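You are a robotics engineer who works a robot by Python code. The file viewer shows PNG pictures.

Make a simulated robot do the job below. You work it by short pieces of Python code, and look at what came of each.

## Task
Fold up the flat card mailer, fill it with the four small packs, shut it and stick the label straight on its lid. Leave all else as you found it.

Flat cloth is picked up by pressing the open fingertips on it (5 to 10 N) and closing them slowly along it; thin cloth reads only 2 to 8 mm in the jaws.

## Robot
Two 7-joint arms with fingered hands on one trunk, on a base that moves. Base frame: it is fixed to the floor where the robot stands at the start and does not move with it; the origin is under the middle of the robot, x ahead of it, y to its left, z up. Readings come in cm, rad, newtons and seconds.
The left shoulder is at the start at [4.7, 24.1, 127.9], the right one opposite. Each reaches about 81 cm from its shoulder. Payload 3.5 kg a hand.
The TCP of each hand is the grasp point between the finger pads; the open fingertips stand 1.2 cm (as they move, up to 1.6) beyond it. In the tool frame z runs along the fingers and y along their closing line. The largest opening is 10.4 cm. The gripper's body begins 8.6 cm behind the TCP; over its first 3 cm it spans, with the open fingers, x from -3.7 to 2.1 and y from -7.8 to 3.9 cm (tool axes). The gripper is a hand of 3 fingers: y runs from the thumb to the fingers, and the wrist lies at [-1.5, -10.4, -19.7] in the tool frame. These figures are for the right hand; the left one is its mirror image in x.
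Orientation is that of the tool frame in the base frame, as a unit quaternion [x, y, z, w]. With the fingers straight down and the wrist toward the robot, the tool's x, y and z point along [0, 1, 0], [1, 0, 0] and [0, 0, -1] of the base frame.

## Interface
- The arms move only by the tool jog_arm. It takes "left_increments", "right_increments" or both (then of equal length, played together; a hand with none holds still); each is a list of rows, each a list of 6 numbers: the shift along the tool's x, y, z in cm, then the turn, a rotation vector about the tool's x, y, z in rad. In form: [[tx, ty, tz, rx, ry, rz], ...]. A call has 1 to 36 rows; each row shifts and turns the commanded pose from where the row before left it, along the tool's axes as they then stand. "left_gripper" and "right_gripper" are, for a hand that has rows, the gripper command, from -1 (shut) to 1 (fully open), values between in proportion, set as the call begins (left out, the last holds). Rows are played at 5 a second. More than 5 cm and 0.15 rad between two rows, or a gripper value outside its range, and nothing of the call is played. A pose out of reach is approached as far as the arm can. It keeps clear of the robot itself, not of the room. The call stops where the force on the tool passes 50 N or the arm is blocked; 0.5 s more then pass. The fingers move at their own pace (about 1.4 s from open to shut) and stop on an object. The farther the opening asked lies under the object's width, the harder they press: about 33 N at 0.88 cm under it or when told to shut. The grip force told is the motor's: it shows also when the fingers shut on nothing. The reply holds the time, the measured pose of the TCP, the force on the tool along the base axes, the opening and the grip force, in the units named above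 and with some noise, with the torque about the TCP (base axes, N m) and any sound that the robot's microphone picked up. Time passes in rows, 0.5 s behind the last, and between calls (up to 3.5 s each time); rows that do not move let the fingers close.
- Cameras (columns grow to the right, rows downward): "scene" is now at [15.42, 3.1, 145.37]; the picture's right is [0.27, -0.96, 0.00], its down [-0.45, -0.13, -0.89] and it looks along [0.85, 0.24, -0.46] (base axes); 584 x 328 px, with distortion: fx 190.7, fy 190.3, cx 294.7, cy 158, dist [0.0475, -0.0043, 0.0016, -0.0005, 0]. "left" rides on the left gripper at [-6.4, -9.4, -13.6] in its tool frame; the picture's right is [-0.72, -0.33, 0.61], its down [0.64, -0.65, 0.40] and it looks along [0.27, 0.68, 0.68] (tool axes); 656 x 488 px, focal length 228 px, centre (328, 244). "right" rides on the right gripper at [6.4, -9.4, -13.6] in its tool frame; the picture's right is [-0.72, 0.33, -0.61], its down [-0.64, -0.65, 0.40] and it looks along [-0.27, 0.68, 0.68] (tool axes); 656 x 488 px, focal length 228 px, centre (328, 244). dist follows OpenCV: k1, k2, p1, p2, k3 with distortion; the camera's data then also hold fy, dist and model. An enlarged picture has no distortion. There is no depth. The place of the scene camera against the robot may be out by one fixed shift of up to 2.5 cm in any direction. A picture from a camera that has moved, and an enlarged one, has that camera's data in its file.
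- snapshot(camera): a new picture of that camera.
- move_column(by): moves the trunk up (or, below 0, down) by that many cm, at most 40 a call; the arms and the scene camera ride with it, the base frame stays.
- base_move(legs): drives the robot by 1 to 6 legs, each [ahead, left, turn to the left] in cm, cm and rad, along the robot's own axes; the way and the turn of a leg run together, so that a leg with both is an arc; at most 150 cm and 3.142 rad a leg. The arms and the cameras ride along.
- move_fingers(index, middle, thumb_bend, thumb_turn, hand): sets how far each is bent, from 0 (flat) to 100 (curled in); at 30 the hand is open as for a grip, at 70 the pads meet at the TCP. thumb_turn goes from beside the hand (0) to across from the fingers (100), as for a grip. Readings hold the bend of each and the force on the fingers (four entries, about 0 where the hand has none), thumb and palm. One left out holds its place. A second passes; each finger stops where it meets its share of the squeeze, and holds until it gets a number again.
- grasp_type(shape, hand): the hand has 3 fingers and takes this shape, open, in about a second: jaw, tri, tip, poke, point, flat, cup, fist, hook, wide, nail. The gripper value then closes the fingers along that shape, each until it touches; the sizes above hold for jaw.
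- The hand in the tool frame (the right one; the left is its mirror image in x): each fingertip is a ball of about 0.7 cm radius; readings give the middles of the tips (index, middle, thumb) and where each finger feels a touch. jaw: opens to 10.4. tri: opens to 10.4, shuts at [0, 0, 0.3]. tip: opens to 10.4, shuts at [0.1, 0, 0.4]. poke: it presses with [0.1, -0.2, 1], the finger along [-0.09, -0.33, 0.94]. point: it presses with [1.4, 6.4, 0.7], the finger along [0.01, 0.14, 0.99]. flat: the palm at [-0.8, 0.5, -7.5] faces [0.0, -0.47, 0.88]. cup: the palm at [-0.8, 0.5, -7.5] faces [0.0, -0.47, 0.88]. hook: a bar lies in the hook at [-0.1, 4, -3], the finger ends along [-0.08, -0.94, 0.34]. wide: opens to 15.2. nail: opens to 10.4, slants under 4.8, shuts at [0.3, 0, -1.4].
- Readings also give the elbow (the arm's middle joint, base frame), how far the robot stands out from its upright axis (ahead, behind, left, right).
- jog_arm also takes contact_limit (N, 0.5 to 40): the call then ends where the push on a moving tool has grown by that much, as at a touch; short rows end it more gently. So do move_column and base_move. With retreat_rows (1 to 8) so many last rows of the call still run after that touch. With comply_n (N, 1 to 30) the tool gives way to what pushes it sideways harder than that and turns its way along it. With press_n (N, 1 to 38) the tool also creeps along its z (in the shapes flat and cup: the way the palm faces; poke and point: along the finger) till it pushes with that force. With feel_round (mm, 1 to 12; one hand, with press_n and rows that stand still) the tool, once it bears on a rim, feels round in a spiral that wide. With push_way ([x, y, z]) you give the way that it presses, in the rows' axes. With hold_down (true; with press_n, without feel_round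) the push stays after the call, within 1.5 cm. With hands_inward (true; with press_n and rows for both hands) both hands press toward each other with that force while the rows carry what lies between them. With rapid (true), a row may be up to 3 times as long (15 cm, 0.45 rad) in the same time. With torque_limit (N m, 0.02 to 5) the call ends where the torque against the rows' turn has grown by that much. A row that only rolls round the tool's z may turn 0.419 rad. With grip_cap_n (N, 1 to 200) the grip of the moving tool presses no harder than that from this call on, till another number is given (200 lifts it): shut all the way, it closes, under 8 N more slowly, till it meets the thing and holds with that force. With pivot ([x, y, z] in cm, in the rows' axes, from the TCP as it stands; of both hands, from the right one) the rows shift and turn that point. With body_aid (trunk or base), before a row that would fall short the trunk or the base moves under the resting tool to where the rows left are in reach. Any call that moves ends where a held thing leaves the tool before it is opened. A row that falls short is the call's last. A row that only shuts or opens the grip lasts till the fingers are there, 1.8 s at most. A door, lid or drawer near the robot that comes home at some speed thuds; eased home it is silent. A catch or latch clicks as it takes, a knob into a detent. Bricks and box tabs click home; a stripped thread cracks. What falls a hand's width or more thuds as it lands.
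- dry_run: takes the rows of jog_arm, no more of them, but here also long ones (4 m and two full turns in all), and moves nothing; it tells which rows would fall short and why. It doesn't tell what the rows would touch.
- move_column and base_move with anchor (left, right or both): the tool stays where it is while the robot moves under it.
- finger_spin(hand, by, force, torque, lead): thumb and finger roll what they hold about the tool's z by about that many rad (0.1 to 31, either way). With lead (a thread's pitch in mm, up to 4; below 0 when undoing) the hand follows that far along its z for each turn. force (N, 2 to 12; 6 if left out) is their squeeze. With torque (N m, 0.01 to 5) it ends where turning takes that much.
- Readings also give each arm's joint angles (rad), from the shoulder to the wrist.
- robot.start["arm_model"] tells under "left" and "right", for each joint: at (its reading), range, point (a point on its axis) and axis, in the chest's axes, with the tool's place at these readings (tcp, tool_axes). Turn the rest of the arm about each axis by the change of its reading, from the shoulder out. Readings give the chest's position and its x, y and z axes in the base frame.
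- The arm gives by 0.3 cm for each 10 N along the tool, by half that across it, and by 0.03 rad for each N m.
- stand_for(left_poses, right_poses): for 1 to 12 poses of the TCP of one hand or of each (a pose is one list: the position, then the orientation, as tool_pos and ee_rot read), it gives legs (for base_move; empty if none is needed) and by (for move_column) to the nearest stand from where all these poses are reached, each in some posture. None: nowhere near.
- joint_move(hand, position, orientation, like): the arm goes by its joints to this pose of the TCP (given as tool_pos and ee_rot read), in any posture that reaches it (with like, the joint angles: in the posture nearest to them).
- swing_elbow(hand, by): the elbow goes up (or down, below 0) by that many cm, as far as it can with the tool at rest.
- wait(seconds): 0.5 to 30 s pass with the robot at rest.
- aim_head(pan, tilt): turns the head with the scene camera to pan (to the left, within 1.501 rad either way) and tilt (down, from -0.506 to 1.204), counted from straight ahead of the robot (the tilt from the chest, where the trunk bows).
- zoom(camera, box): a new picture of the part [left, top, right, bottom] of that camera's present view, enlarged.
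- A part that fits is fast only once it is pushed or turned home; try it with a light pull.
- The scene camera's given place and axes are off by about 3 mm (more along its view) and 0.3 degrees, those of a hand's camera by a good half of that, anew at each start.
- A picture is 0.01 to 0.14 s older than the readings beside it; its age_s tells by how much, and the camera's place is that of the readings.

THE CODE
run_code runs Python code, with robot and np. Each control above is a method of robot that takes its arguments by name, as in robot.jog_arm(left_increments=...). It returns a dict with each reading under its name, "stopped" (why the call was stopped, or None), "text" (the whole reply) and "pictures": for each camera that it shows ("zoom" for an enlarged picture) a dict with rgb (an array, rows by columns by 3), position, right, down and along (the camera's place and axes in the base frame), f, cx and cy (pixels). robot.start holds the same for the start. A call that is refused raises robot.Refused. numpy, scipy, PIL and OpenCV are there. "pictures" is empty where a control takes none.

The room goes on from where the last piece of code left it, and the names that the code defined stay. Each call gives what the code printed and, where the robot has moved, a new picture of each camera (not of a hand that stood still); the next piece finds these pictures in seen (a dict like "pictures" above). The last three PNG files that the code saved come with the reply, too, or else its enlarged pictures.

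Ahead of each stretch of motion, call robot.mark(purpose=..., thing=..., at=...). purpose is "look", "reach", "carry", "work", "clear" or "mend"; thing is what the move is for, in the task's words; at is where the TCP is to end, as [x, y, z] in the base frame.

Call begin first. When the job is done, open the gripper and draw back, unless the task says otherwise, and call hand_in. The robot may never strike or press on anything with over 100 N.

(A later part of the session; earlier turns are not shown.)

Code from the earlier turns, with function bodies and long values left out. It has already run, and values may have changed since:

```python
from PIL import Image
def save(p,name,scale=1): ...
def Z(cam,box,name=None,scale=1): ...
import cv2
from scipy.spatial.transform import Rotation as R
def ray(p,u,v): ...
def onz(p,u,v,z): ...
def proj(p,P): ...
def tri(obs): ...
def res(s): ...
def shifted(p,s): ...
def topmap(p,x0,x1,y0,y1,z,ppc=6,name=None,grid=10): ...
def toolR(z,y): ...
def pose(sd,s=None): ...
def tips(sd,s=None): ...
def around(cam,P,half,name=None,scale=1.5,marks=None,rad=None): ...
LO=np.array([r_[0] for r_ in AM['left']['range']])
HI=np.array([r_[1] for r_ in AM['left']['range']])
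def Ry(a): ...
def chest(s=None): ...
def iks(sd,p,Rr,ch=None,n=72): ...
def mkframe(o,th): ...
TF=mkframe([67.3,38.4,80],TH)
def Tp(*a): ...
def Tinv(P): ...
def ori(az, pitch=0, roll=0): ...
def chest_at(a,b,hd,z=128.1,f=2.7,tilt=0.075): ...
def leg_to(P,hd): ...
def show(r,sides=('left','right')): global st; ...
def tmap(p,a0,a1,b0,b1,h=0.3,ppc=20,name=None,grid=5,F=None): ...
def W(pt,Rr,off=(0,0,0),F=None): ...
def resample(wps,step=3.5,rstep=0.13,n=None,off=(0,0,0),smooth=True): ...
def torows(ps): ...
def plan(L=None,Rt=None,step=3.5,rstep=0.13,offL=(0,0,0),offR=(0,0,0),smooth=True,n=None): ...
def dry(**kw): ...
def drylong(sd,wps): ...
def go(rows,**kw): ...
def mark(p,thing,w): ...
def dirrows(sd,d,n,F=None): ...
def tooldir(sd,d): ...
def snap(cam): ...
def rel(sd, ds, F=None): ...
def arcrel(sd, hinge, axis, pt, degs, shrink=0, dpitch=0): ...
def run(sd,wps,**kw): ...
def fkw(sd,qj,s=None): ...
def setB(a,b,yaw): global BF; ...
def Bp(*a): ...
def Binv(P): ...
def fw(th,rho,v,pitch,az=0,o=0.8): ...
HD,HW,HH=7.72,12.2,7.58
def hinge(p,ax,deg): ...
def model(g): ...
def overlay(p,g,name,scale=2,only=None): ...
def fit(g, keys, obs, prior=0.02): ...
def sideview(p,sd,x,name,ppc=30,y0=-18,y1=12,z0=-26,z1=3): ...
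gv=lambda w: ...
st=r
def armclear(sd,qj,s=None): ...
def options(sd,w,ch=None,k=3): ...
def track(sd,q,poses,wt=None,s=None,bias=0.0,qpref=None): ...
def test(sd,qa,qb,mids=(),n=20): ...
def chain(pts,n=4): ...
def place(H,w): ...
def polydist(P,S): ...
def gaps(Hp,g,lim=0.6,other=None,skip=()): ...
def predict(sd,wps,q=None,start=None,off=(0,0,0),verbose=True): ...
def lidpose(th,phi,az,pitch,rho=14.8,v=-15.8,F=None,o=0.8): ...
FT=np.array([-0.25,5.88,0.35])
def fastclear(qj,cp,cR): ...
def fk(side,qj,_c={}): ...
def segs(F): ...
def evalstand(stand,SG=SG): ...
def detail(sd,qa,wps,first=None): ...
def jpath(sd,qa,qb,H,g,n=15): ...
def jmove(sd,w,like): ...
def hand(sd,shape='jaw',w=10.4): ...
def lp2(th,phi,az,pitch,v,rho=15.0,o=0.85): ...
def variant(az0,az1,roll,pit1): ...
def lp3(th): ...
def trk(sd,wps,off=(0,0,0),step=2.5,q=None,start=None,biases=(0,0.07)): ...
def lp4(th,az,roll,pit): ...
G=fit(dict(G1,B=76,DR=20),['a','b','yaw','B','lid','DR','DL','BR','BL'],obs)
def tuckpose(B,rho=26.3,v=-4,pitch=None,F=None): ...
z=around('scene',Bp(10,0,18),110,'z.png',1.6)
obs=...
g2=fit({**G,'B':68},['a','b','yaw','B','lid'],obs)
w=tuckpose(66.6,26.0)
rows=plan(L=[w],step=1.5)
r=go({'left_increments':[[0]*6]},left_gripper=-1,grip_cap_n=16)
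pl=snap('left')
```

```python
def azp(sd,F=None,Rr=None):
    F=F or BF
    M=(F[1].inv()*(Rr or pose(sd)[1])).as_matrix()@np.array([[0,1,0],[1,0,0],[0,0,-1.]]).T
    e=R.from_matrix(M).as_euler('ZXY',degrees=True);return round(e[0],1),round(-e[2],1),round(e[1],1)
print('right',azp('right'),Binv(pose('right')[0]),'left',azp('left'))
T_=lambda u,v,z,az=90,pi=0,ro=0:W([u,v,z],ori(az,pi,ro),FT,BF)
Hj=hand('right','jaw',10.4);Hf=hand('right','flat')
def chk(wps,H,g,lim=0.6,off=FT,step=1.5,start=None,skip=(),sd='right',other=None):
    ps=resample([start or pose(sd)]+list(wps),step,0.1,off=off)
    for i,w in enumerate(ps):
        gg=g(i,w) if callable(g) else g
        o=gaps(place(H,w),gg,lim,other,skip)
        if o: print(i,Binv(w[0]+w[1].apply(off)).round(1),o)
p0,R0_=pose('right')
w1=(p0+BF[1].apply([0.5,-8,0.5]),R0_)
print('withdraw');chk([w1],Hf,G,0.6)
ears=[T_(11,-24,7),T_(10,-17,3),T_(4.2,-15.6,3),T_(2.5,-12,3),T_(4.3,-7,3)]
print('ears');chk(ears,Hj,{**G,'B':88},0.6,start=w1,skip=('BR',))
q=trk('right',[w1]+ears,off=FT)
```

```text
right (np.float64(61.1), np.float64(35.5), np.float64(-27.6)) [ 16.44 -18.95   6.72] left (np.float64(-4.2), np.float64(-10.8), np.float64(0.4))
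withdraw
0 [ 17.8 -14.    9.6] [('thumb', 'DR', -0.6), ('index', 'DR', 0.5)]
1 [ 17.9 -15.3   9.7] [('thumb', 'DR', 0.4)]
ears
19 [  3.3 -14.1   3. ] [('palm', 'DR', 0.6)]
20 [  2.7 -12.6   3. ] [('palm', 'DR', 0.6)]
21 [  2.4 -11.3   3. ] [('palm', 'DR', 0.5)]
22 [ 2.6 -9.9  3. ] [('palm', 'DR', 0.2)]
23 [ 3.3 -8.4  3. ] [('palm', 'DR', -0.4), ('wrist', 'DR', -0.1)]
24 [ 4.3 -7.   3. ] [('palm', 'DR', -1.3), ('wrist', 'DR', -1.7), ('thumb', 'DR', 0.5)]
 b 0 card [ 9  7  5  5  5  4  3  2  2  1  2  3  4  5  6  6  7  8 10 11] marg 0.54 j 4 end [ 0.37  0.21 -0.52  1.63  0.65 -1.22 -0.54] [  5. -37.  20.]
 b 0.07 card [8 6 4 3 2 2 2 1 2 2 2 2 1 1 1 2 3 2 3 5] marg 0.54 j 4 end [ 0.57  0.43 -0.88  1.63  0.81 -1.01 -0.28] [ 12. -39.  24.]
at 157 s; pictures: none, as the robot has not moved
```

```python
def evalpath(sd,wps,H,g,off,skip=(),q=None,start=None,biases=(0,0.07),other=None,first=0):
    q=np.array(st[sd+'_joint angles']) if q is None else q;cp,cR=chest()
    ps=resample([start or pose(sd)]+list(wps),2.5,0.13,off=off)[1:]
    res=[]
    for b in biases:
        Q=track(sd,q,ps,bias=b);mg=np.minimum(Q-LO,HI-Q)
        res.append((round(min(fastclear(x,cp,cR) for x in Q),1) if sd=='right' else 99,round(mg.min(),2)))
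    gp={}
    for w in ps[first:]:
        for a,b,c in gaps(place(H,w),g,0.8,other,skip): gp[a,b]=min(c,gp.get((a,b),9))
    return res,gp,Q[-1]
Hs=hand('right','jaw',0.0);ST=np.array([-0.2,0.3,0.4])
g88={**G,'B':88}
for nm,H,off,pis in (('open',Hj,FT,(0,)),('shut',Hs,ST,(0,15,30))):
  for pi in pis:
    for az0,az1 in ((30,30),(45,45),(60,60),(45,70),(30,60)):
        TT=lambda u,v,z,az:W([u,v,z],ori(az,pi),off,BF)
        w1=(p0+BF[1].apply([-0.5,-6,1.5]),R0_)
        ears=[w1,TT(11,-23,6,az0),TT(10,-17.3,3,az0),TT(4.2,-15.6,3,(2*az0+az1)/3),TT(2.5,-12,3,(az0+az1*2)/3),TT(4.0,-7.5,3,az1)]
        res,gp,q=evalpath('right',ears,H,g88,off,skip=('BR',),first=4)
        print(nm,pi,az0,az1,res,gp)
```

```text
open 0 30 30 [(np.float64(7.9), np.float64(0.0)), (np.float64(6.9), np.float64(0.09))] {('palm', 'DR'): 0.2, ('index', 'DR'): 0.6, ('thumb', 'FR'): 0.4}
open 0 45 45 [(np.float64(7.9), np.float64(0.0)), (np.float64(6.9), np.float64(0.34))] {('palm', 'DR'): 0.6}
open 0 60 60 [(np.float64(8.0), np.float64(0.18)), (np.float64(6.5), np.float64(0.4))] {}
open 0 45 70 [(np.float64(7.9), np.float64(0.12)), (np.float64(6.9), np.float64(0.34))] {('palm', 'DR'): 0.7}
open 0 30 60 [(np.float64(7.9), np.float64(0.0)), (np.float64(6.9), np.float64(0.24))] {('palm', 'DR'): 0.3, ('index', 'DR'): 0.7}
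shut 0 30 30 [(np.float64(7.7), np.float64(0.0)), (np.float64(6.8), np.float64(0.11))] {('palm', 'DR'): -1.9, ('thumb', 'DR'): -0.4, ('index', 'DR'): -0.9, ('middle', 'DR'): -0.9, ('palm', 'lid'): 0.5, ('middle', 'B'): 0.2, ('middle', 'lid'): -0.1}
shut 0 45 45 [(np.float64(7.8), np.float64(0.0)), (np.float64(6.8), np.float64(0.3))] {('palm', 'DR'): -1.7, ('thumb', 'DR'): 0.1, ('index', 'DR'): -0.1, ('middle', 'DR'): -0.3, ('palm', 'lid'): 0.6, ('middle', 'B'): 0.4, ('middle', 'lid'): 0.1}
shut 0 60 60 [(np.float64(7.8), np.float64(0.12)), (np.float64(6.8), np.float64(0.48))] {('palm', 'DR'): -1.6, ('thumb', 'DR'): 0.6, ('index', 'DR'): -0.5, ('middle', 'DR'): -1.0, ('middle', 'B'): 0.8, ('middle', 'lid'): 0.5}
shut 0 45 70 [(np.float64(7.8), np.float64(0.08)), (np.float64(6.8), np.float64(0.47))] {('palm', 'DR'): -1.7, ('thumb', 'DR'): 0.2, ('index', 'DR'): 0.3, ('middle', 'DR'): -0.2, ('wrist', 'DR'): 0.4}
shut 0 30 60 [(np.float64(7.7), np.float64(0.0)), (np.float64(6.8), np.float64(0.26))] {('palm', 'DR'): -1.8, ('thumb', 'DR'): -0.3, ('index', 'DR'): -0.5, ('middle', 'DR'): -0.4, ('middle', 'B'): 0.8, ('middle', 'lid'): 0.5}
shut 15 30 30 [(np.float64(7.8), np.float64(0.0)), (np.float64(6.8), np.float64(0.0))] {('palm', 'DR'): -1.5, ('index', 'DR'): 0.2, ('middle', 'DR'): -0.7}
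shut 15 45 45 [(np.float64(7.8), np.float64(0.0)), (np.float64(6.8), np.float64(0.22))] {('palm', 'DR'): -1.4, ('index', 'DR'): -0.3, ('middle', 'DR'): -1.0}
shut 15 60 60 [(np.float64(7.7), np.float64(0.11)), (np.float64(6.7), np.float64(0.48))] {('palm', 'DR'): -0.9, ('index', 'DR'): -0.3, ('middle', 'DR'): -0.9}
shut 15 45 70 [(np.float64(7.8), np.float64(0.09)), (np.float64(6.8), np.float64(0.43))] {('palm', 'DR'): -1.3, ('index', 'DR'): -0.4, ('middle', 'DR'): -1.0, ('wrist', 'DR'): 0.5}
shut 15 30 60 [(np.float64(7.8), np.float64(0.0)), (np.float64(6.8), np.float64(0.11))] {('palm', 'DR'): -1.4, ('index', 'DR'): 0.1, ('middle', 'DR'): -0.8}
shut 30 30 30 [(np.float64(7.7), np.float64(0.0)), (np.float64(6.7), np.float64(0.0))] {('palm', 'DR'): -0.4, ('index', 'DR'): -0.6}
shut 30 45 45 [(np.float64(7.8), np.float64(0.0)), (np.float64(6.8), np.float64(0.08))] {('palm', 'DR'): 0.1, ('index', 'DR'): -0.1}
shut 30 60 60 [(np.float64(7.7), np.float64(0.18)), (np.float64(6.2), np.float64(0.45))] {('palm', 'DR'): 0.5, ('index', 'DR'): 0.3, ('middle', 'DR'): 0.6}
shut 30 45 70 [(np.float64(7.8), np.float64(0.17)), (np.float64(6.8), np.float64(0.39))] {('palm', 'DR'): 0.2, ('index', 'DR'): -0.0, ('middle', 'DR'): 0.8}
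shut 30 30 60 [(np.float64(7.7), np.float64(0.0)), (np.float64(6.7), np.float64(0.01))] {('palm', 'DR'): -0.3, ('index', 'DR'): -0.5}
at 157 s; pictures: none, as the robot has not moved
```

```python
cp,cR=chest();print('now',fastclear(np.array(st['right_joint angles']),cp,cR),armclear('right',np.array(st['right_joint angles'])))
for d in ([-1,-3.5,-0.5],[-2,-3.5,-1],[-2.5,-4,0],[-2,-4,1.5]):
    w1=(p0+BF[1].apply(d),R0_)
    print(d);chk([w1],Hf,G,0.6)
    for B in (66,72,78,84,90): print('  ',B,gaps(place(Hf,w1),{**G,'B':B},1.0),end='')
    print()
    ears=[w1,T_(11,-18,4,58,3),T_(9.7,-17.3,3,60),T_(4.2,-15.6,3,60),T_(2.5,-12,3,60),T_(4.0,-7.5,3,62)]
    trk('right',ears,off=FT)
```

```text
now 11.738455252110203 (11.7, array([  1., -39.,  18.]))
[-1, -3.5, -0.5]
0 [ 17.8 -14.    9.6] [('thumb', 'DR', -0.6), ('index', 'DR', 0.5)]
1 [ 17.4 -15.2   9.4] [('thumb', 'DR', 0.5)]
   66 []   72 []   78 []   84 []   90 []
 b 0 card [10 11 13 14 16 17 18 19 20 21 23 25 26 26] marg 0.1 j 2 end [ 0.02 -0.3  -0.19  1.82 -0.03 -1.24 -0.47] [-11. -30.  19.]
 b 0.07 card [ 9 10 11 12 12 12 12 12 12 13 14 14 14 14] marg 0.48 j 4 end [ 0.19  0.12 -0.57  1.82  0.14 -1.21  0.04] [ -1. -37.  18.]
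[-2, -3.5, -1]
0 [ 17.8 -14.    9.6] [('thumb', 'DR', -0.6), ('index', 'DR', 0.5)]
1 [ 17.1 -15.2   9.3] [('index', 'DR', 0.6)]
   66 [('index', 'DR', 0.7)]   72 []   78 []   84 [('thumb', 'BR', 0.9)]   90 [('thumb', 'BR', 0.8)]
 b 0 card [10 11 13 15 16 17 18 19 20 21 23 25 26 26] marg 0.08 j 2 end [ 0.02 -0.32 -0.18  1.82 -0.04 -1.23 -0.49] [-11. -30.  19.]
 b 0.07 card [10 10 11 12 13 12 12 12 12 13 14 14 14 14] marg 0.48 j 4 end [ 0.19  0.11 -0.56  1.82  0.14 -1.21  0.03] [ -1. -37.  18.]
[-2.5, -4, 0]
0 [ 17.8 -14.    9.6] [('thumb', 'DR', -0.6), ('index', 'DR', 0.5)]
1 [ 17.1 -15.    9.6] [('thumb', 'DR', 0.4), ('index', 'DR', 0.4)]
2 [ 16.5 -16.    9.6] [('index', 'DR', 0.4)]
3 [ 15.9 -17.    9.6] [('index', 'DR', 0.3)]
4 [ 15.3 -18.    9.6] [('index', 'DR', 0.3)]
   66 [('index', 'DR', 0.2)]   72 []   78 []   84 []   90 []
 b 0 card [10 10 13 14 15 16 17 18 19 20 22 23 25 26 26] marg 0.09 j 2 end [ 0.02 -0.32 -0.18  1.82 -0.04 -1.23 -0.49] [-11. -30.  19.]
 b 0.07 card [10  9 11 12 12 12 12 12 11 12 13 13 14 14 14] marg 0.48 j 4 end [ 0.2   0.13 -0.58  1.82  0.14 -1.21  0.06] [ -0. -37.  18.]
[-2, -4, 1.5]
0 [ 17.8 -14.    9.6] [('thumb', 'DR', -0.6), ('index', 'DR', 0.5)]
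1 [ 17.3 -15.   10. ] [('thumb', 'DR', 0.2), ('index', 'DR', 0.4)]
2 [ 16.8 -16.   10.4] [('index', 'DR', 0.3)]
3 [ 16.3 -17.   10.7] [('index', 'DR', 0.2)]
4 [ 15.8 -18.   11.1] [('index', 'DR', 0.1)]
   66 [('index', 'DR', 0.1)]   72 []   78 []   84 []   90 []
 b 0 card [11 10 12 14 15 16 17 18 19 20 22 23 25 26 26] marg 0.1 j 2 end [ 0.03 -0.3  -0.19  1.82 -0.03 -1.24 -0.47] [-11. -30.  19.]
 b 0.07 card [10  9 11 11 12 12 12 11 11 12 13 13 14 14 14] marg 0.48 j 4 end [ 0.2   0.13 -0.58  1.82  0.15 -1.21  0.07] [ -0. -37.  18.]
at 157 s; pictures: none, as the robot has not moved
```

```python
w1=(p0+BF[1].apply([-1,-3.5,-0.5]),R0_)
wE=T_(11.2,-17.6,3.6,58,2)
mark('reach','back right ear of the mailer',wE)
r=go(plan(Rt=[w1],step=2.0))
PC=np.array([-0.1,-0.22,0.4])   # pinch point in left tool frame
def ptT(sd,off): p,Rr=pose(sd);return Tinv(p+Rr.apply(off))
axB=TF[1].inv().apply(BF[1].apply([0,-1,0]));hB=Tinv(Bp(HD,0,0.12))
c=Binv(Tp(ptT('left',PC)));B0=np.degrees(np.arctan2(c[2]-.12,c[0]-HD));print('pinch',c,B0,np.hypot(c[2]-.12,c[0]-HD))
wl=arcrel('left',hB,axB,ptT('left',PC),list(np.linspace(0,88-B0,6)[1:]),shrink=0.15,dpitch=9.5)
wr=[T_(15.5,-18.2,7,58,20,-15),wE]
rows=plan(L=wl,Rt=wr,step=1.5,rstep=0.09,offL=PC,offR=FT);print(len(rows['left_increments']));dry(**rows)
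r=go(rows,right_gripper=1)
print(Binv(tips('right')),Binv(Tp(ptT('left',PC))))
z=around('scene',Bp(3,-4,10),110,None);overlay(z,{**G,'B':88},'o.png',1.6)
pl=snap('left');overlay(pl,{**G,'B':88},'l.png',1.4)
```

```text
t 158.3 stopped: None
  + left_touch [[-0.69, -0.19, 0.31], [1.02, -0.24, 0.16], [0.0, -0.49, 0.35]]
  + right joints allow a turn about the tool's z of [0.349, -4.712]
  right T [27.4  -9.9   6.33] F [-0.2 -0.2  0.9] w 6.36 g 0.1 fingers [0.0, 0.0, 96.0, 20.0] ff [0.0, 0.0, 0.0, 0.1, 0.1, 0.0]
     tips [[25.83, -2.14, 12.42], [28.02, -1.93, 13.57], [20.63, -6.68, 8.69]] elb [ -3. -47.  19.] q [-0.08  0.3  -0.17  1.78  0.84 -0.33 -1.11]
pinch [17.7  -4.15 23.57] 66.9335592570406 25.484254452883192
9
DRY: every row is in reach
left fingertips at the last pose, as now bent (base frame): [[88.0, 38.7, 105.4], [88.6, 40.3, 105.5], [87.0, 39.8, 105.5]]
right fingertips at the last pose, as now bent (base frame): [[88.3, 29.3, 86.6], [90.6, 28.4, 86.1], [80.7, 28.2, 88.4]]
t 160.6 stopped: None
  + left_touch [[-0.3, -0.17, 0.4], [1.07, -0.33, 0.34], [0.01, -0.46, 0.36]]
  + left joints allow a turn about the tool's z of [1.571, -1.92]
  + right joints allow a turn about the tool's z of [0.524, -3.491]
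  left T [19.06  7.94 25.82] F [-0.5  2.1  3. ] w 0.01 g 16.5 jaw [70.0, 71.0, 69.0, 100.0] ff [16.8, 2.8, 0.0, 0.0, 19.1, 0.0]
     tips [[19.28, 7.68, 25.34], [19.47, 9.01, 25.52], [18.13, 8.01, 25.55]] elb [-15.  23.  42.] q [ 1.43  0.34 -1.36  1.64  0.96 -1.24  0.71]
  right T [ 19.62 -10.42   3.81] F [-0.3 -0.4  0.5] w 0.0 g 0.0 flat [0.0, 0.0, 32.0, 1.0] ff [0.1, 0.0, 0.0, 0.0, 0.0, 0.1]
     tips [[22.94, -1.24, 6.75], [25.24, -1.49, 6.06], [18.37, -3.67, 8.71]] elb [ -2. -43.  18.] q [ 0.05  0.23 -0.23  1.93  0.36 -1.17 -0.2 ]
[[ 11.76 -13.47   6.75]
 [ 14.03 -13.92   6.06]
 [  7.   -15.48   8.71]] [ 8.47 -4.06 25.42]
at 161 s; pictures: scene, right, left, o.png, l.png
```

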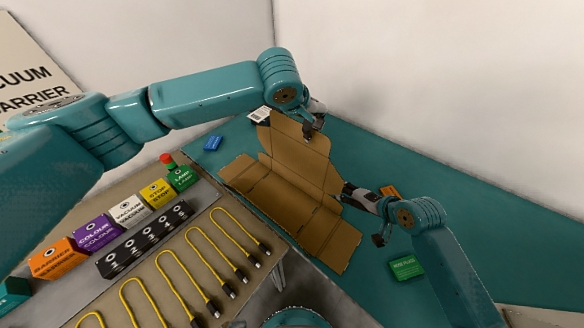

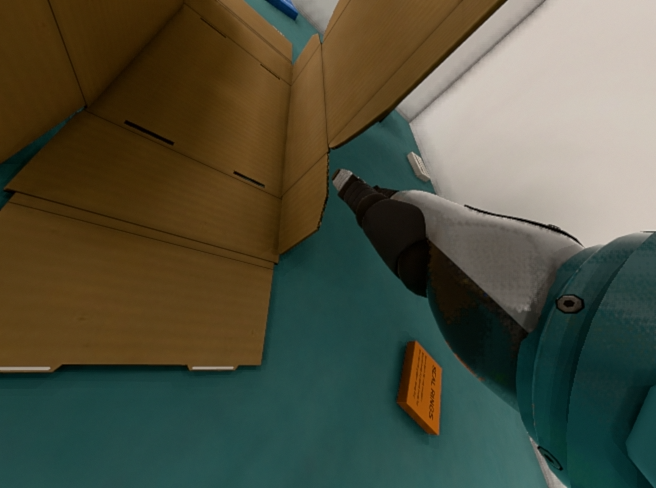

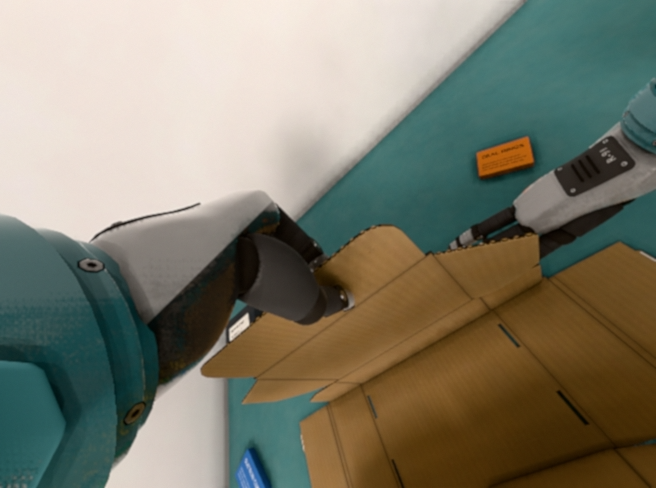

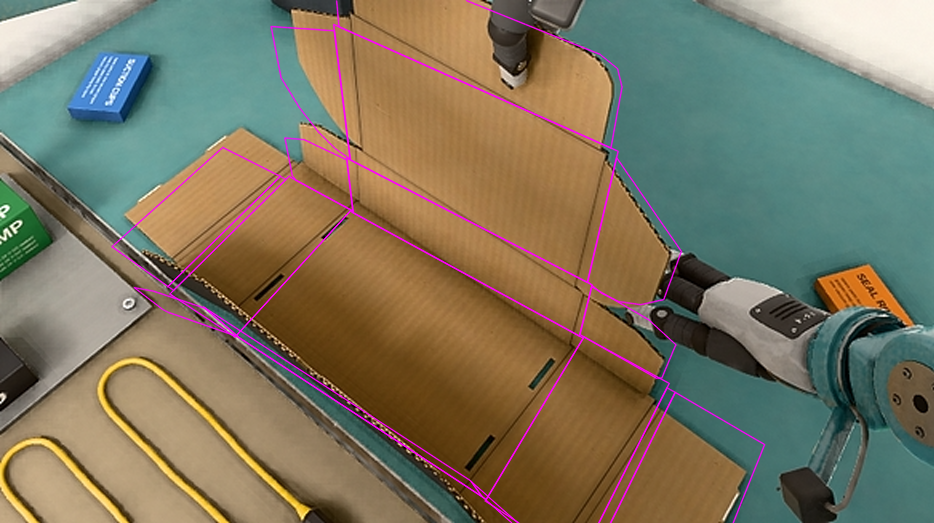

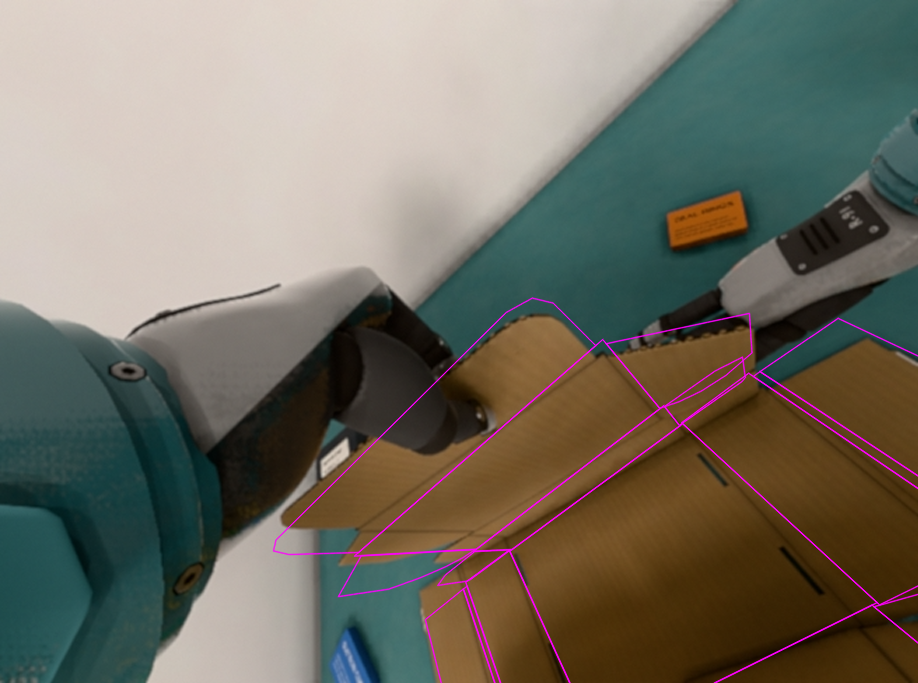

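```python
pr=snap('right');pl=snap('left')
save(pr,'r.png',2);save(pl,'l.png',2)
obs=[(pr,1,'base',1,283,194),(pr,1,'base',0,87,108),(pr,1,'IR',2,262,365),(pr,1,'base',2,291,83),(pr,1,'base',3,184,2),(pr,1,'lid',0,329,151),
(pl,1,'base',1,491,309),(pl,1,'base',0,625,448),(pl,1,'base',2,362,385),(pl,1,'lid',1,426,255),(pl,1,'lid',2,258,378)]
g2=fit({**G,'B':88},['a','b','yaw','B','lid'],obs)
overlay(pr,g2,'r.png',2);overlay(pl,g2,'l.png',2)
```

```text
{'a': 10.13, 'b': 12.27, 'yaw': -0.34, 'B': 85.38, 'lid': 2.84} err [0.73 0.45 0.17 0.53 0.32 0.19 0.13 0.61 0.63 0.58 0.93]
at 161 s; pictures: r.png, l.png
```

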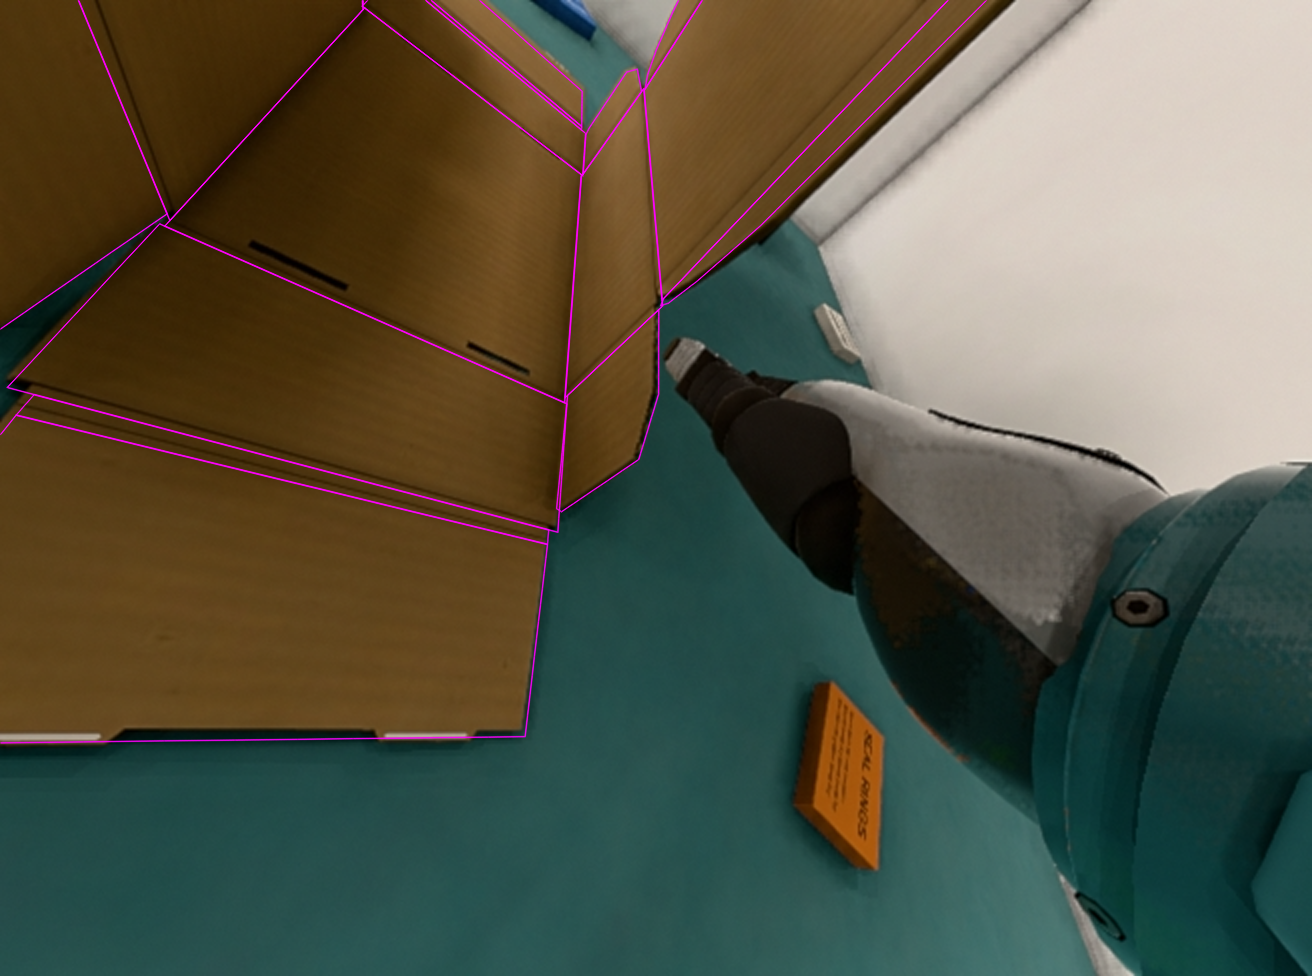

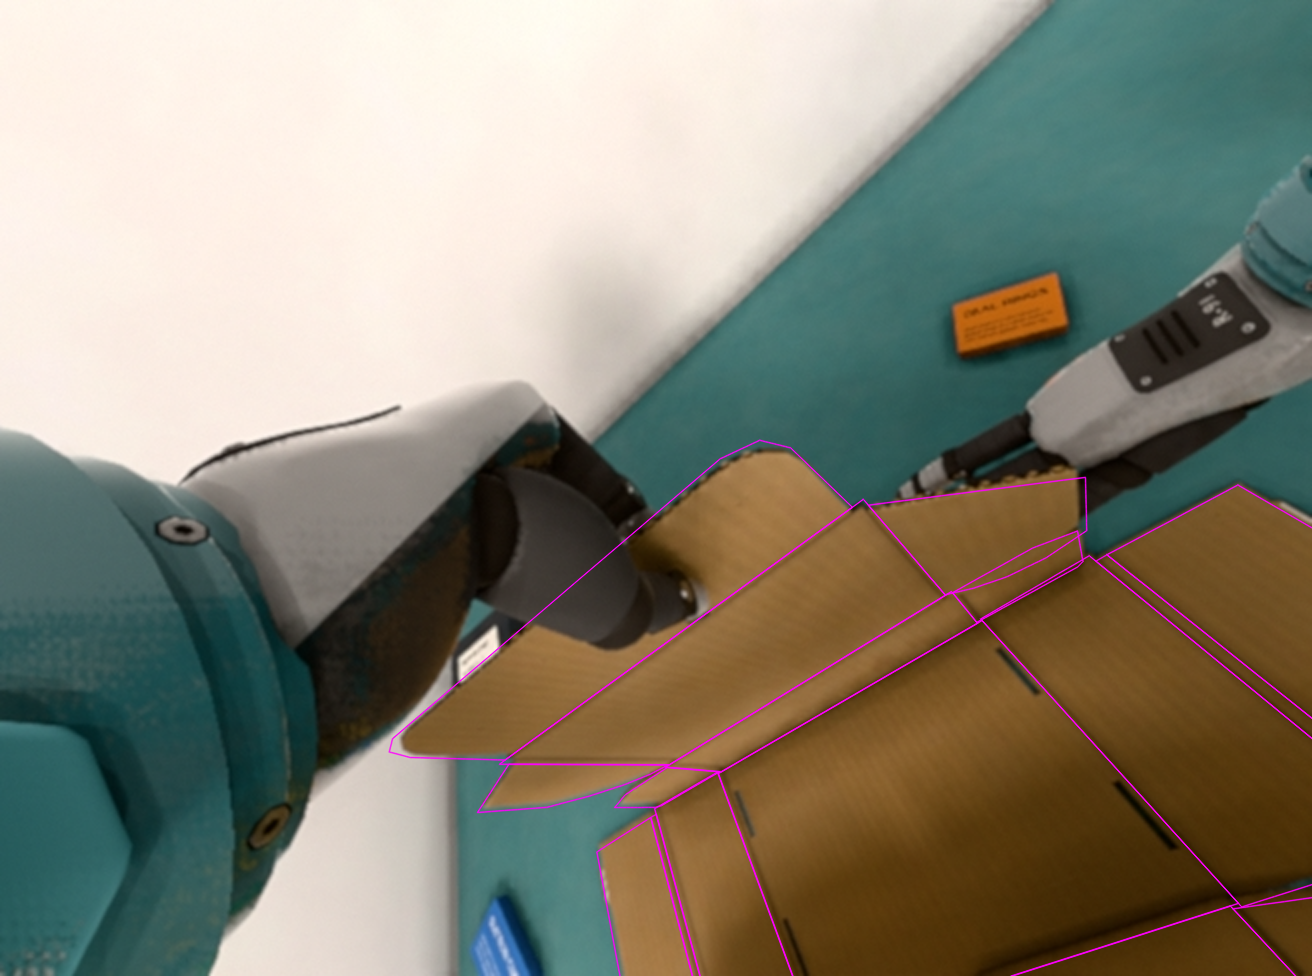

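```python
G.update(g2);setB(G['a'],G['b'],G['yaw'])
r=robot.move_fingers(index=30,middle=30,hand='right');show(r)
print(st['right_fingertips'],Binv(tips('right')),azp('right'),Binv(pose('right')[0]))
def hand2(sd,tip_th,fing='jaw'):
    H=hand('right','jaw' if fing=='jaw' else 'flat',10.4);t=np.array(tip_th,float)*([-1,1,1] if sd=='left' else 1)
    b=np.array([1.2,-3.2,-9.3]);k=np.array([2.8,-1.8,-8.4])
    H['thumb']=chain([list(b)+[1.5],list(k)+[1.6],list(k+(t-k)*.38+[.7,0,0])+[1.15],list(k+(t-k)*.75+[.4,0,0])+[1.0],list(t)+[.7]])
    if sd=='left': H={k_:v*[-1,1,1,1] for k_,v in H.items()}
    return H
Ha=hand2('right',st['right_fingertips'][2])
pr=snap('right')
im=cv2.resize(np.asarray(pr['rgb']).astype('uint8'),None,fx=2,fy=2)
for k,S in place(Ha,pose('right')).items():
    if k in('cam','wrist'):continue
    for s in S:
        P=Tp(s[:3]);u=proj(pr,P)[0]*2;d=(P-pr['position'])@pr['along']
        cv2.circle(im,(int(u[0]),int(u[1])),int(s[3]*pr['f']*2/d),(255,0,255),1)
Image.fromarray(im).save('r.png')
```

```text
t 161.7 stopped: None
  + left_mean force [0.94, 1.09, 3.89]
  + left_touch [[-0.26, -0.21, 0.45], [1.07, -0.02, 0.31], [0.13, -0.51, 0.3]]
  + right_mean force [-0.16, 0.0, -0.1]
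  left T [19.06  7.93 25.82] F [1.2 1.5 2.8] w 0.01 g 15.7 jaw [70.0, 71.0, 69.0, 100.0] ff [16.7, 2.9, 0.0, 0.1, 19.1, 0.0]
     tips [[19.28, 7.67, 25.34], [19.47, 9.0, 25.51], [18.14, 8.0, 25.55]] elb [-15.  23.  42.] q [ 1.43  0.34 -1.36  1.64  0.96 -1.24  0.7 ]
  right T [ 19.63 -10.43   3.82] F [0.1 0.  0.1] w 4.6 g 0.0 fingers [29.0, 28.0, 33.0, 11.0] ff [0.0, 0.0, 0.1, 0.0, 0.1, 0.0]
     tips [[21.91, -4.73, 3.9], [23.47, -5.37, 3.6], [18.37, -3.7, 8.72]] elb [ -2. -43.  18.] q [ 0.05  0.23 -0.23  1.93  0.36 -1.17 -0.2 ]
[[0.53, 6.11, 0.16], [-1.15, 6.23, 0.46], [4.16, 5.63, -4.68]] [[ 11.88 -16.93   3.9 ]
 [ 13.44 -17.56   3.6 ]
 [  8.34 -15.92   8.72]] (np.float64(63.6), np.float64(2.2), np.float64(0.1)) [  9.64 -22.64   3.82]
at 162 s; pictures: scene, right, r.png
```

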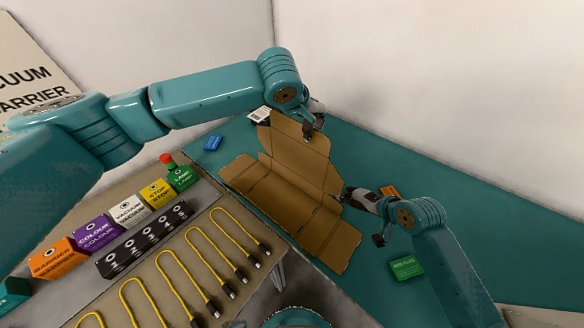

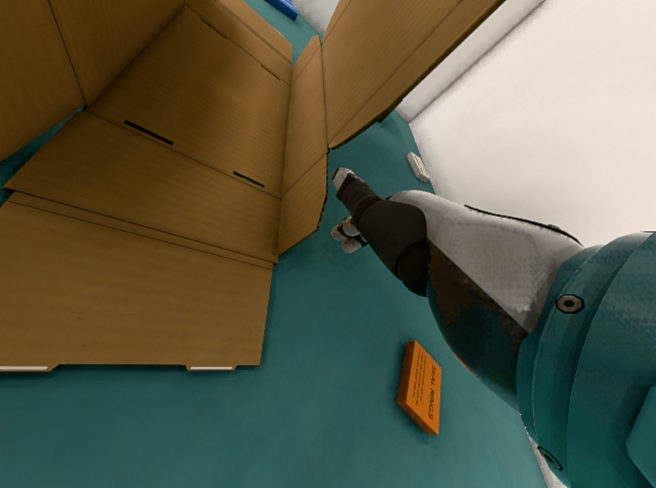

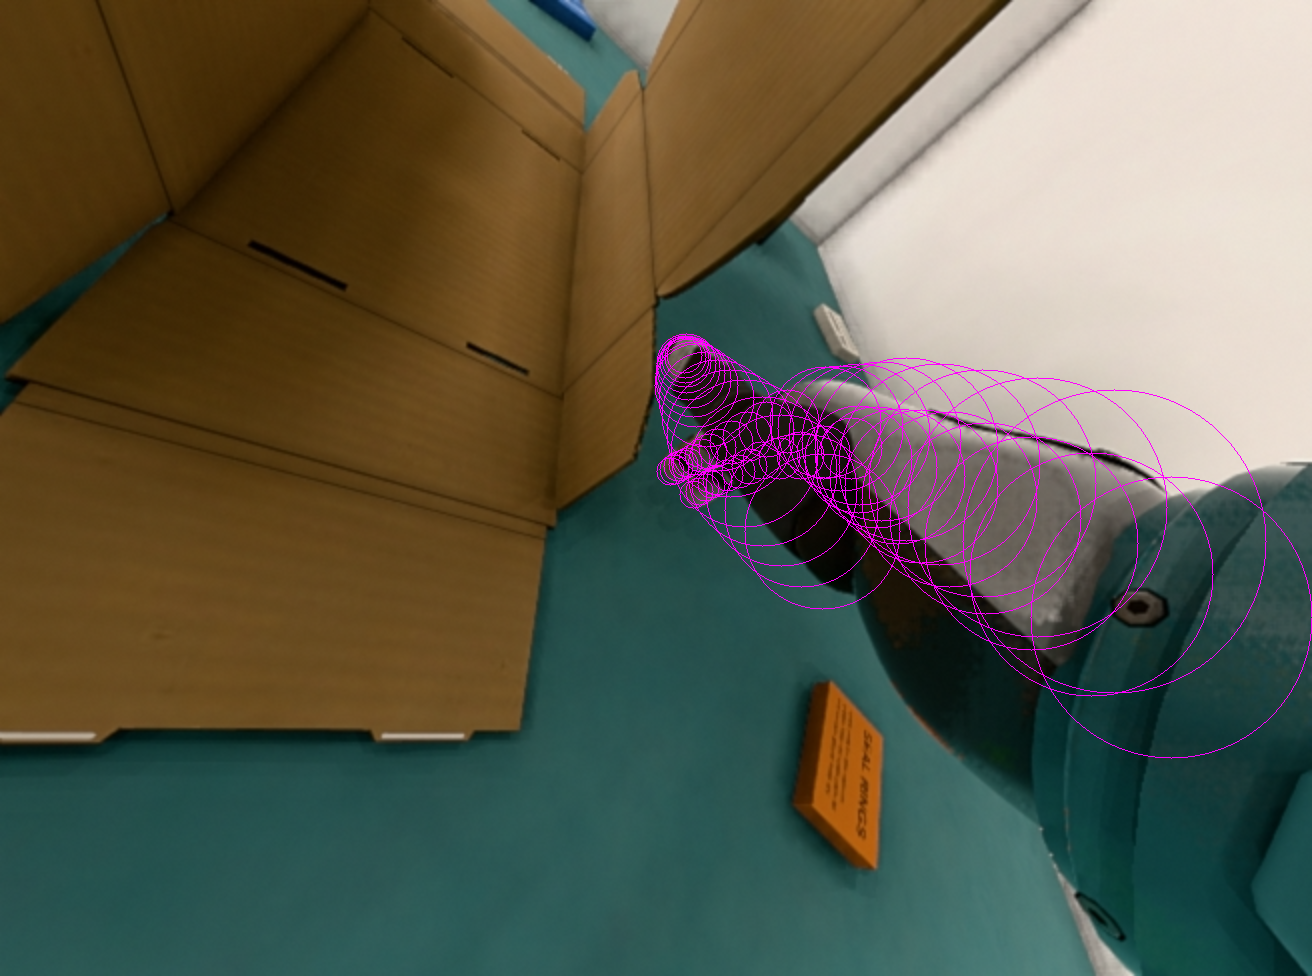

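```python
def pushang(H,w,g,panel,key,lo=0,hi=175,parts=('index','middle')):
    Hp=place(H,w);S=np.vstack([Hp[k] for k in parts])
    last=None
    for a in np.arange(hi,lo-1,-1.0):
        P=model({**g,key:a})[panel]
        if (polydist(P,S[:,:3])-S[:,3]-0.08).min()<0: return a+1
    return None
IX=np.array([0.53,6.11,0.16])
I_=lambda u,v,z,az=62,pi=0,ro=0:W([u,v,z],ori(az,pi,ro),IX,BF)
def earpt(ang,r,hu=8.0,s=1,t=-1): a=np.radians(ang);return (hu-s*r*np.sin(a),t*(11.85+r*np.cos(a)))
wb=[I_(*earpt(a,r_),z_,az) for a,r_,z_,az in ((-8,5.2,4.0,63),(20,5.3,4.0,62),(50,5.5,3.9,61),(80,5.8,3.8,60),(105,6.0,3.8,60),(122,6.1,3.8,60))]
for w in wb:
    a=pushang(Ha,w,G,'BR','BR');print(Binv(w[0]+w[1].apply(IX)).round(1),a,gaps(place(Ha,w),{**G,'BR':a},0.8))
trk('right',wb,off=IX)
```

```text
[  8.7 -17.    4. ] 10.0 [('index', 'BR', 0.1)]
[  6.2 -16.8   4. ] 32.0 [('index', 'BR', 0.0)]
[  3.8 -15.4   3.9] 58.0 [('index', 'BR', 0.0)]
[  2.3 -12.9   3.8] 86.0 [('index', 'BR', 0.0)]
[  2.2 -10.3   3.8] 111.0 [('index', 'BR', 0.1), ('middle', 'BR', 0.3)]
[ 2.8 -8.6  3.8] 131.0 [('index', 'BR', 0.4), ('middle', 'BR', 0.1)]
 b 0 card [13 14 16 18 19 20 20] marg 0.33 j 2 end [ 0.04 -0.07 -0.46  1.89 -0.08 -1.24 -0.  ] [ -7. -35.  18.]
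 b 0.07 card [12 13 14 15 15 16 16] marg 0.44 j 4 end [ 0.11  0.07 -0.58  1.89 -0.03 -1.25  0.17] [ -3. -37.  18.]
at 162 s; pictures: none, as the robot has not moved
```

```python
wb[-1]=I_(*earpt(126,6.1),3.8,60)
rows=plan(Rt=wb,step=1.5,offR=IX);n=len(rows['right_increments'])
rows['right_increments']+=[[0]*6]*2
rows['left_increments']=dirrows('left',[0,0,-0.12],1)+[[0]*6]*(n+1)
mark('work','back right ear of the mailer',wb[-1])
r=go(rows)
pr=snap('right');pl=snap('left')
overlay(pr,{**G,'BR':136},'r.png',1.6);overlay(pl,{**G,'BR':136},'l.png',1.6)
```

```text
t 164.8 stopped: None
  + left_mean force [2.23, 1.65, 2.05]
  + left_touch [[-0.5, -0.25, 0.32], [1.4, 0.5, 0.34], [0.18, -0.31, 0.3]]
  + right_mean force [-2.06, -1.75, 0.1]
  + right_touch [None, None, [2.74, 3.29, -6.49]]
  + left joints allow a turn about the tool's z of [1.571, -1.92]
  + right joints allow a turn about the tool's z of [0.524, -2.269]
  right T [10.5  -1.71  3.91] F [-0.7 -1.5  0.2] w 4.76 g 3.5 fingers [31.0, 30.0, 32.0, 9.0] ff [0.2, 0.1, 0.0, 0.0, 4.3, 2.8]
     tips [[12.81, 3.57, 3.56], [14.45, 2.85, 3.5], [9.55, 5.28, 8.54]] elb [  2. -39.  19.] q [ 0.24  0.21 -0.75  1.88  0.03 -1.25  0.39]
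  left T [19.2   8.08 25.84] F [1.4 3.7 2.1] w 0.01 g 16.7 jaw [70.0, 68.0, 70.0, 100.0] ff [6.6, 10.8, 0.0, 0.0, 17.7, 0.0]
     tips [[19.51, 7.38, 25.47], [20.09, 9.28, 25.33], [18.5, 8.44, 25.7]] elb [-15.  23.  42.] q [ 1.43  0.34 -1.36  1.63  0.97 -1.23  0.69]
at 165 s; pictures: scene, right, r.png, l.png
```

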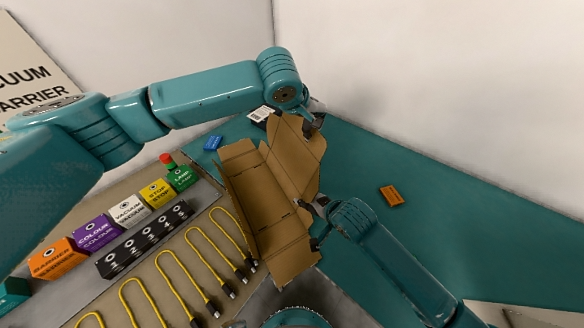

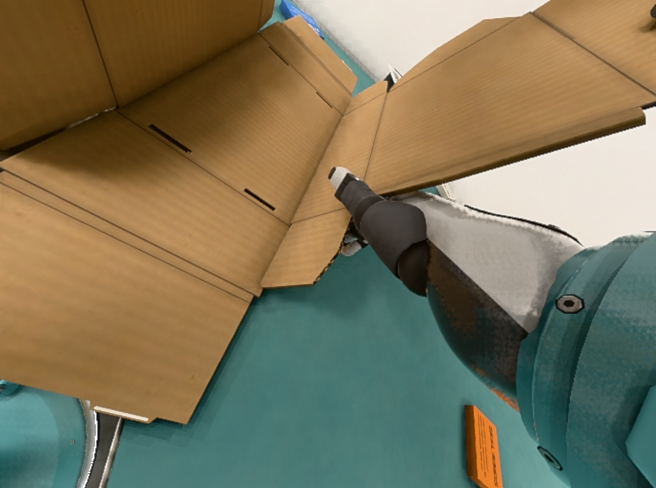

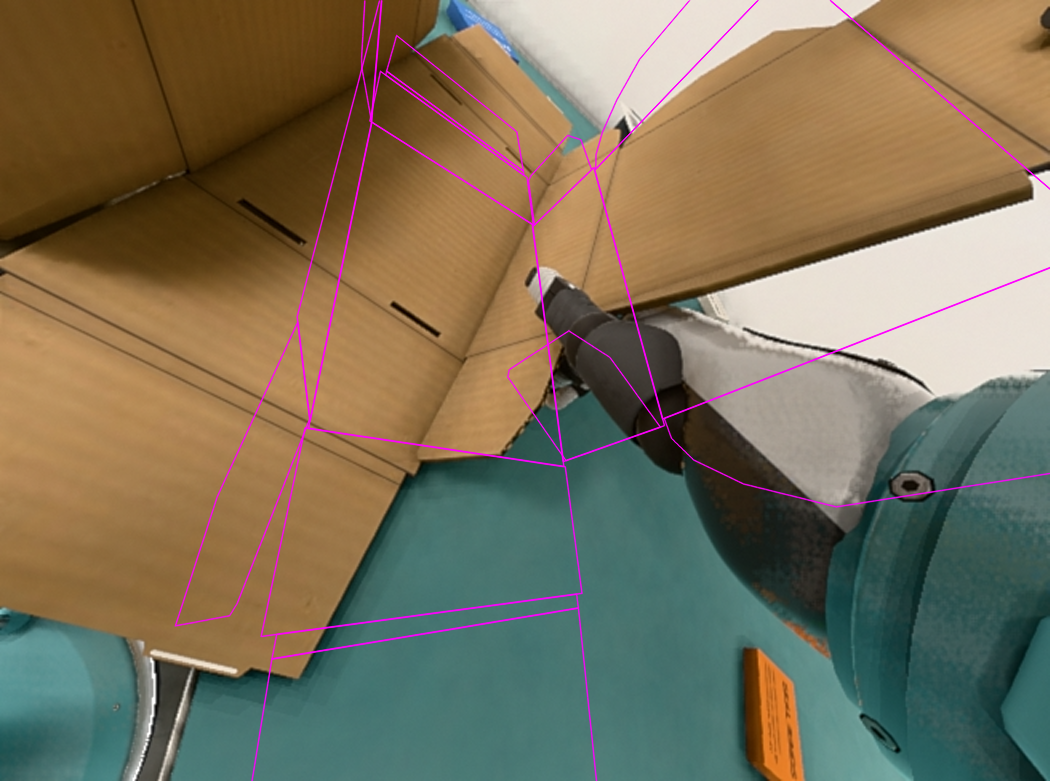

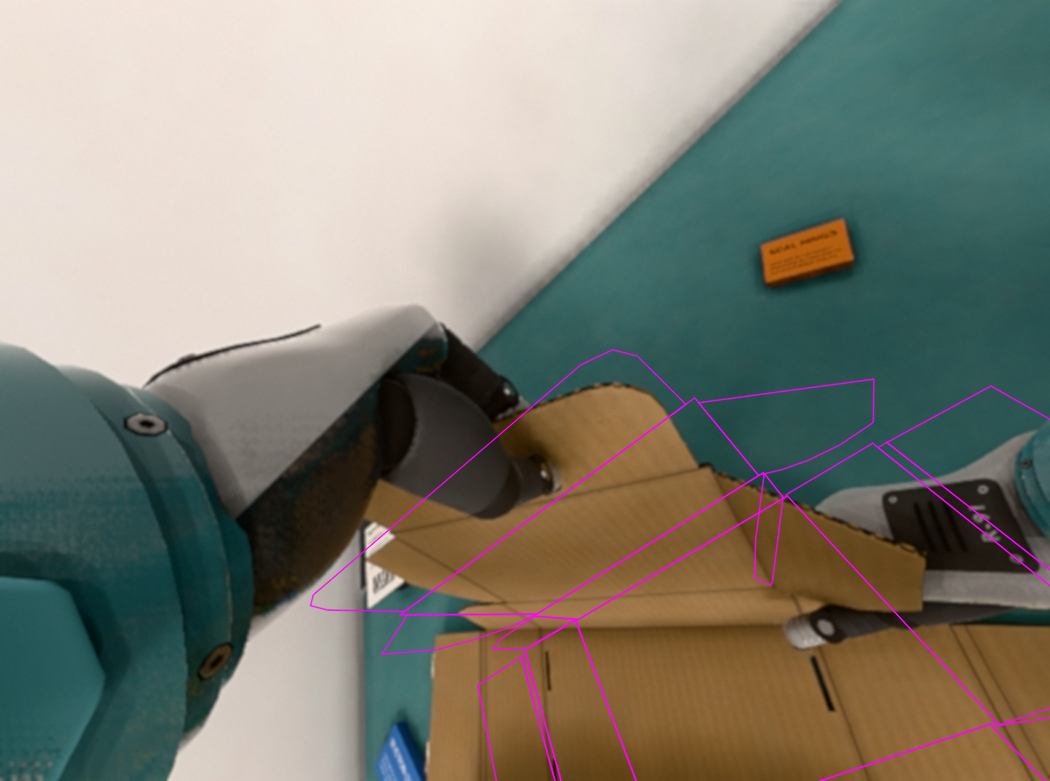

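```python
z=around('scene',Tp(0,8,2),70,'z.png',1.8)
z2=around('scene',Tp(8,12,8),120,'z2.png',1.8)
save(pl,'l.png',2)
```

```text
at 165 s; pictures: z.png, z2.png, l.png
```

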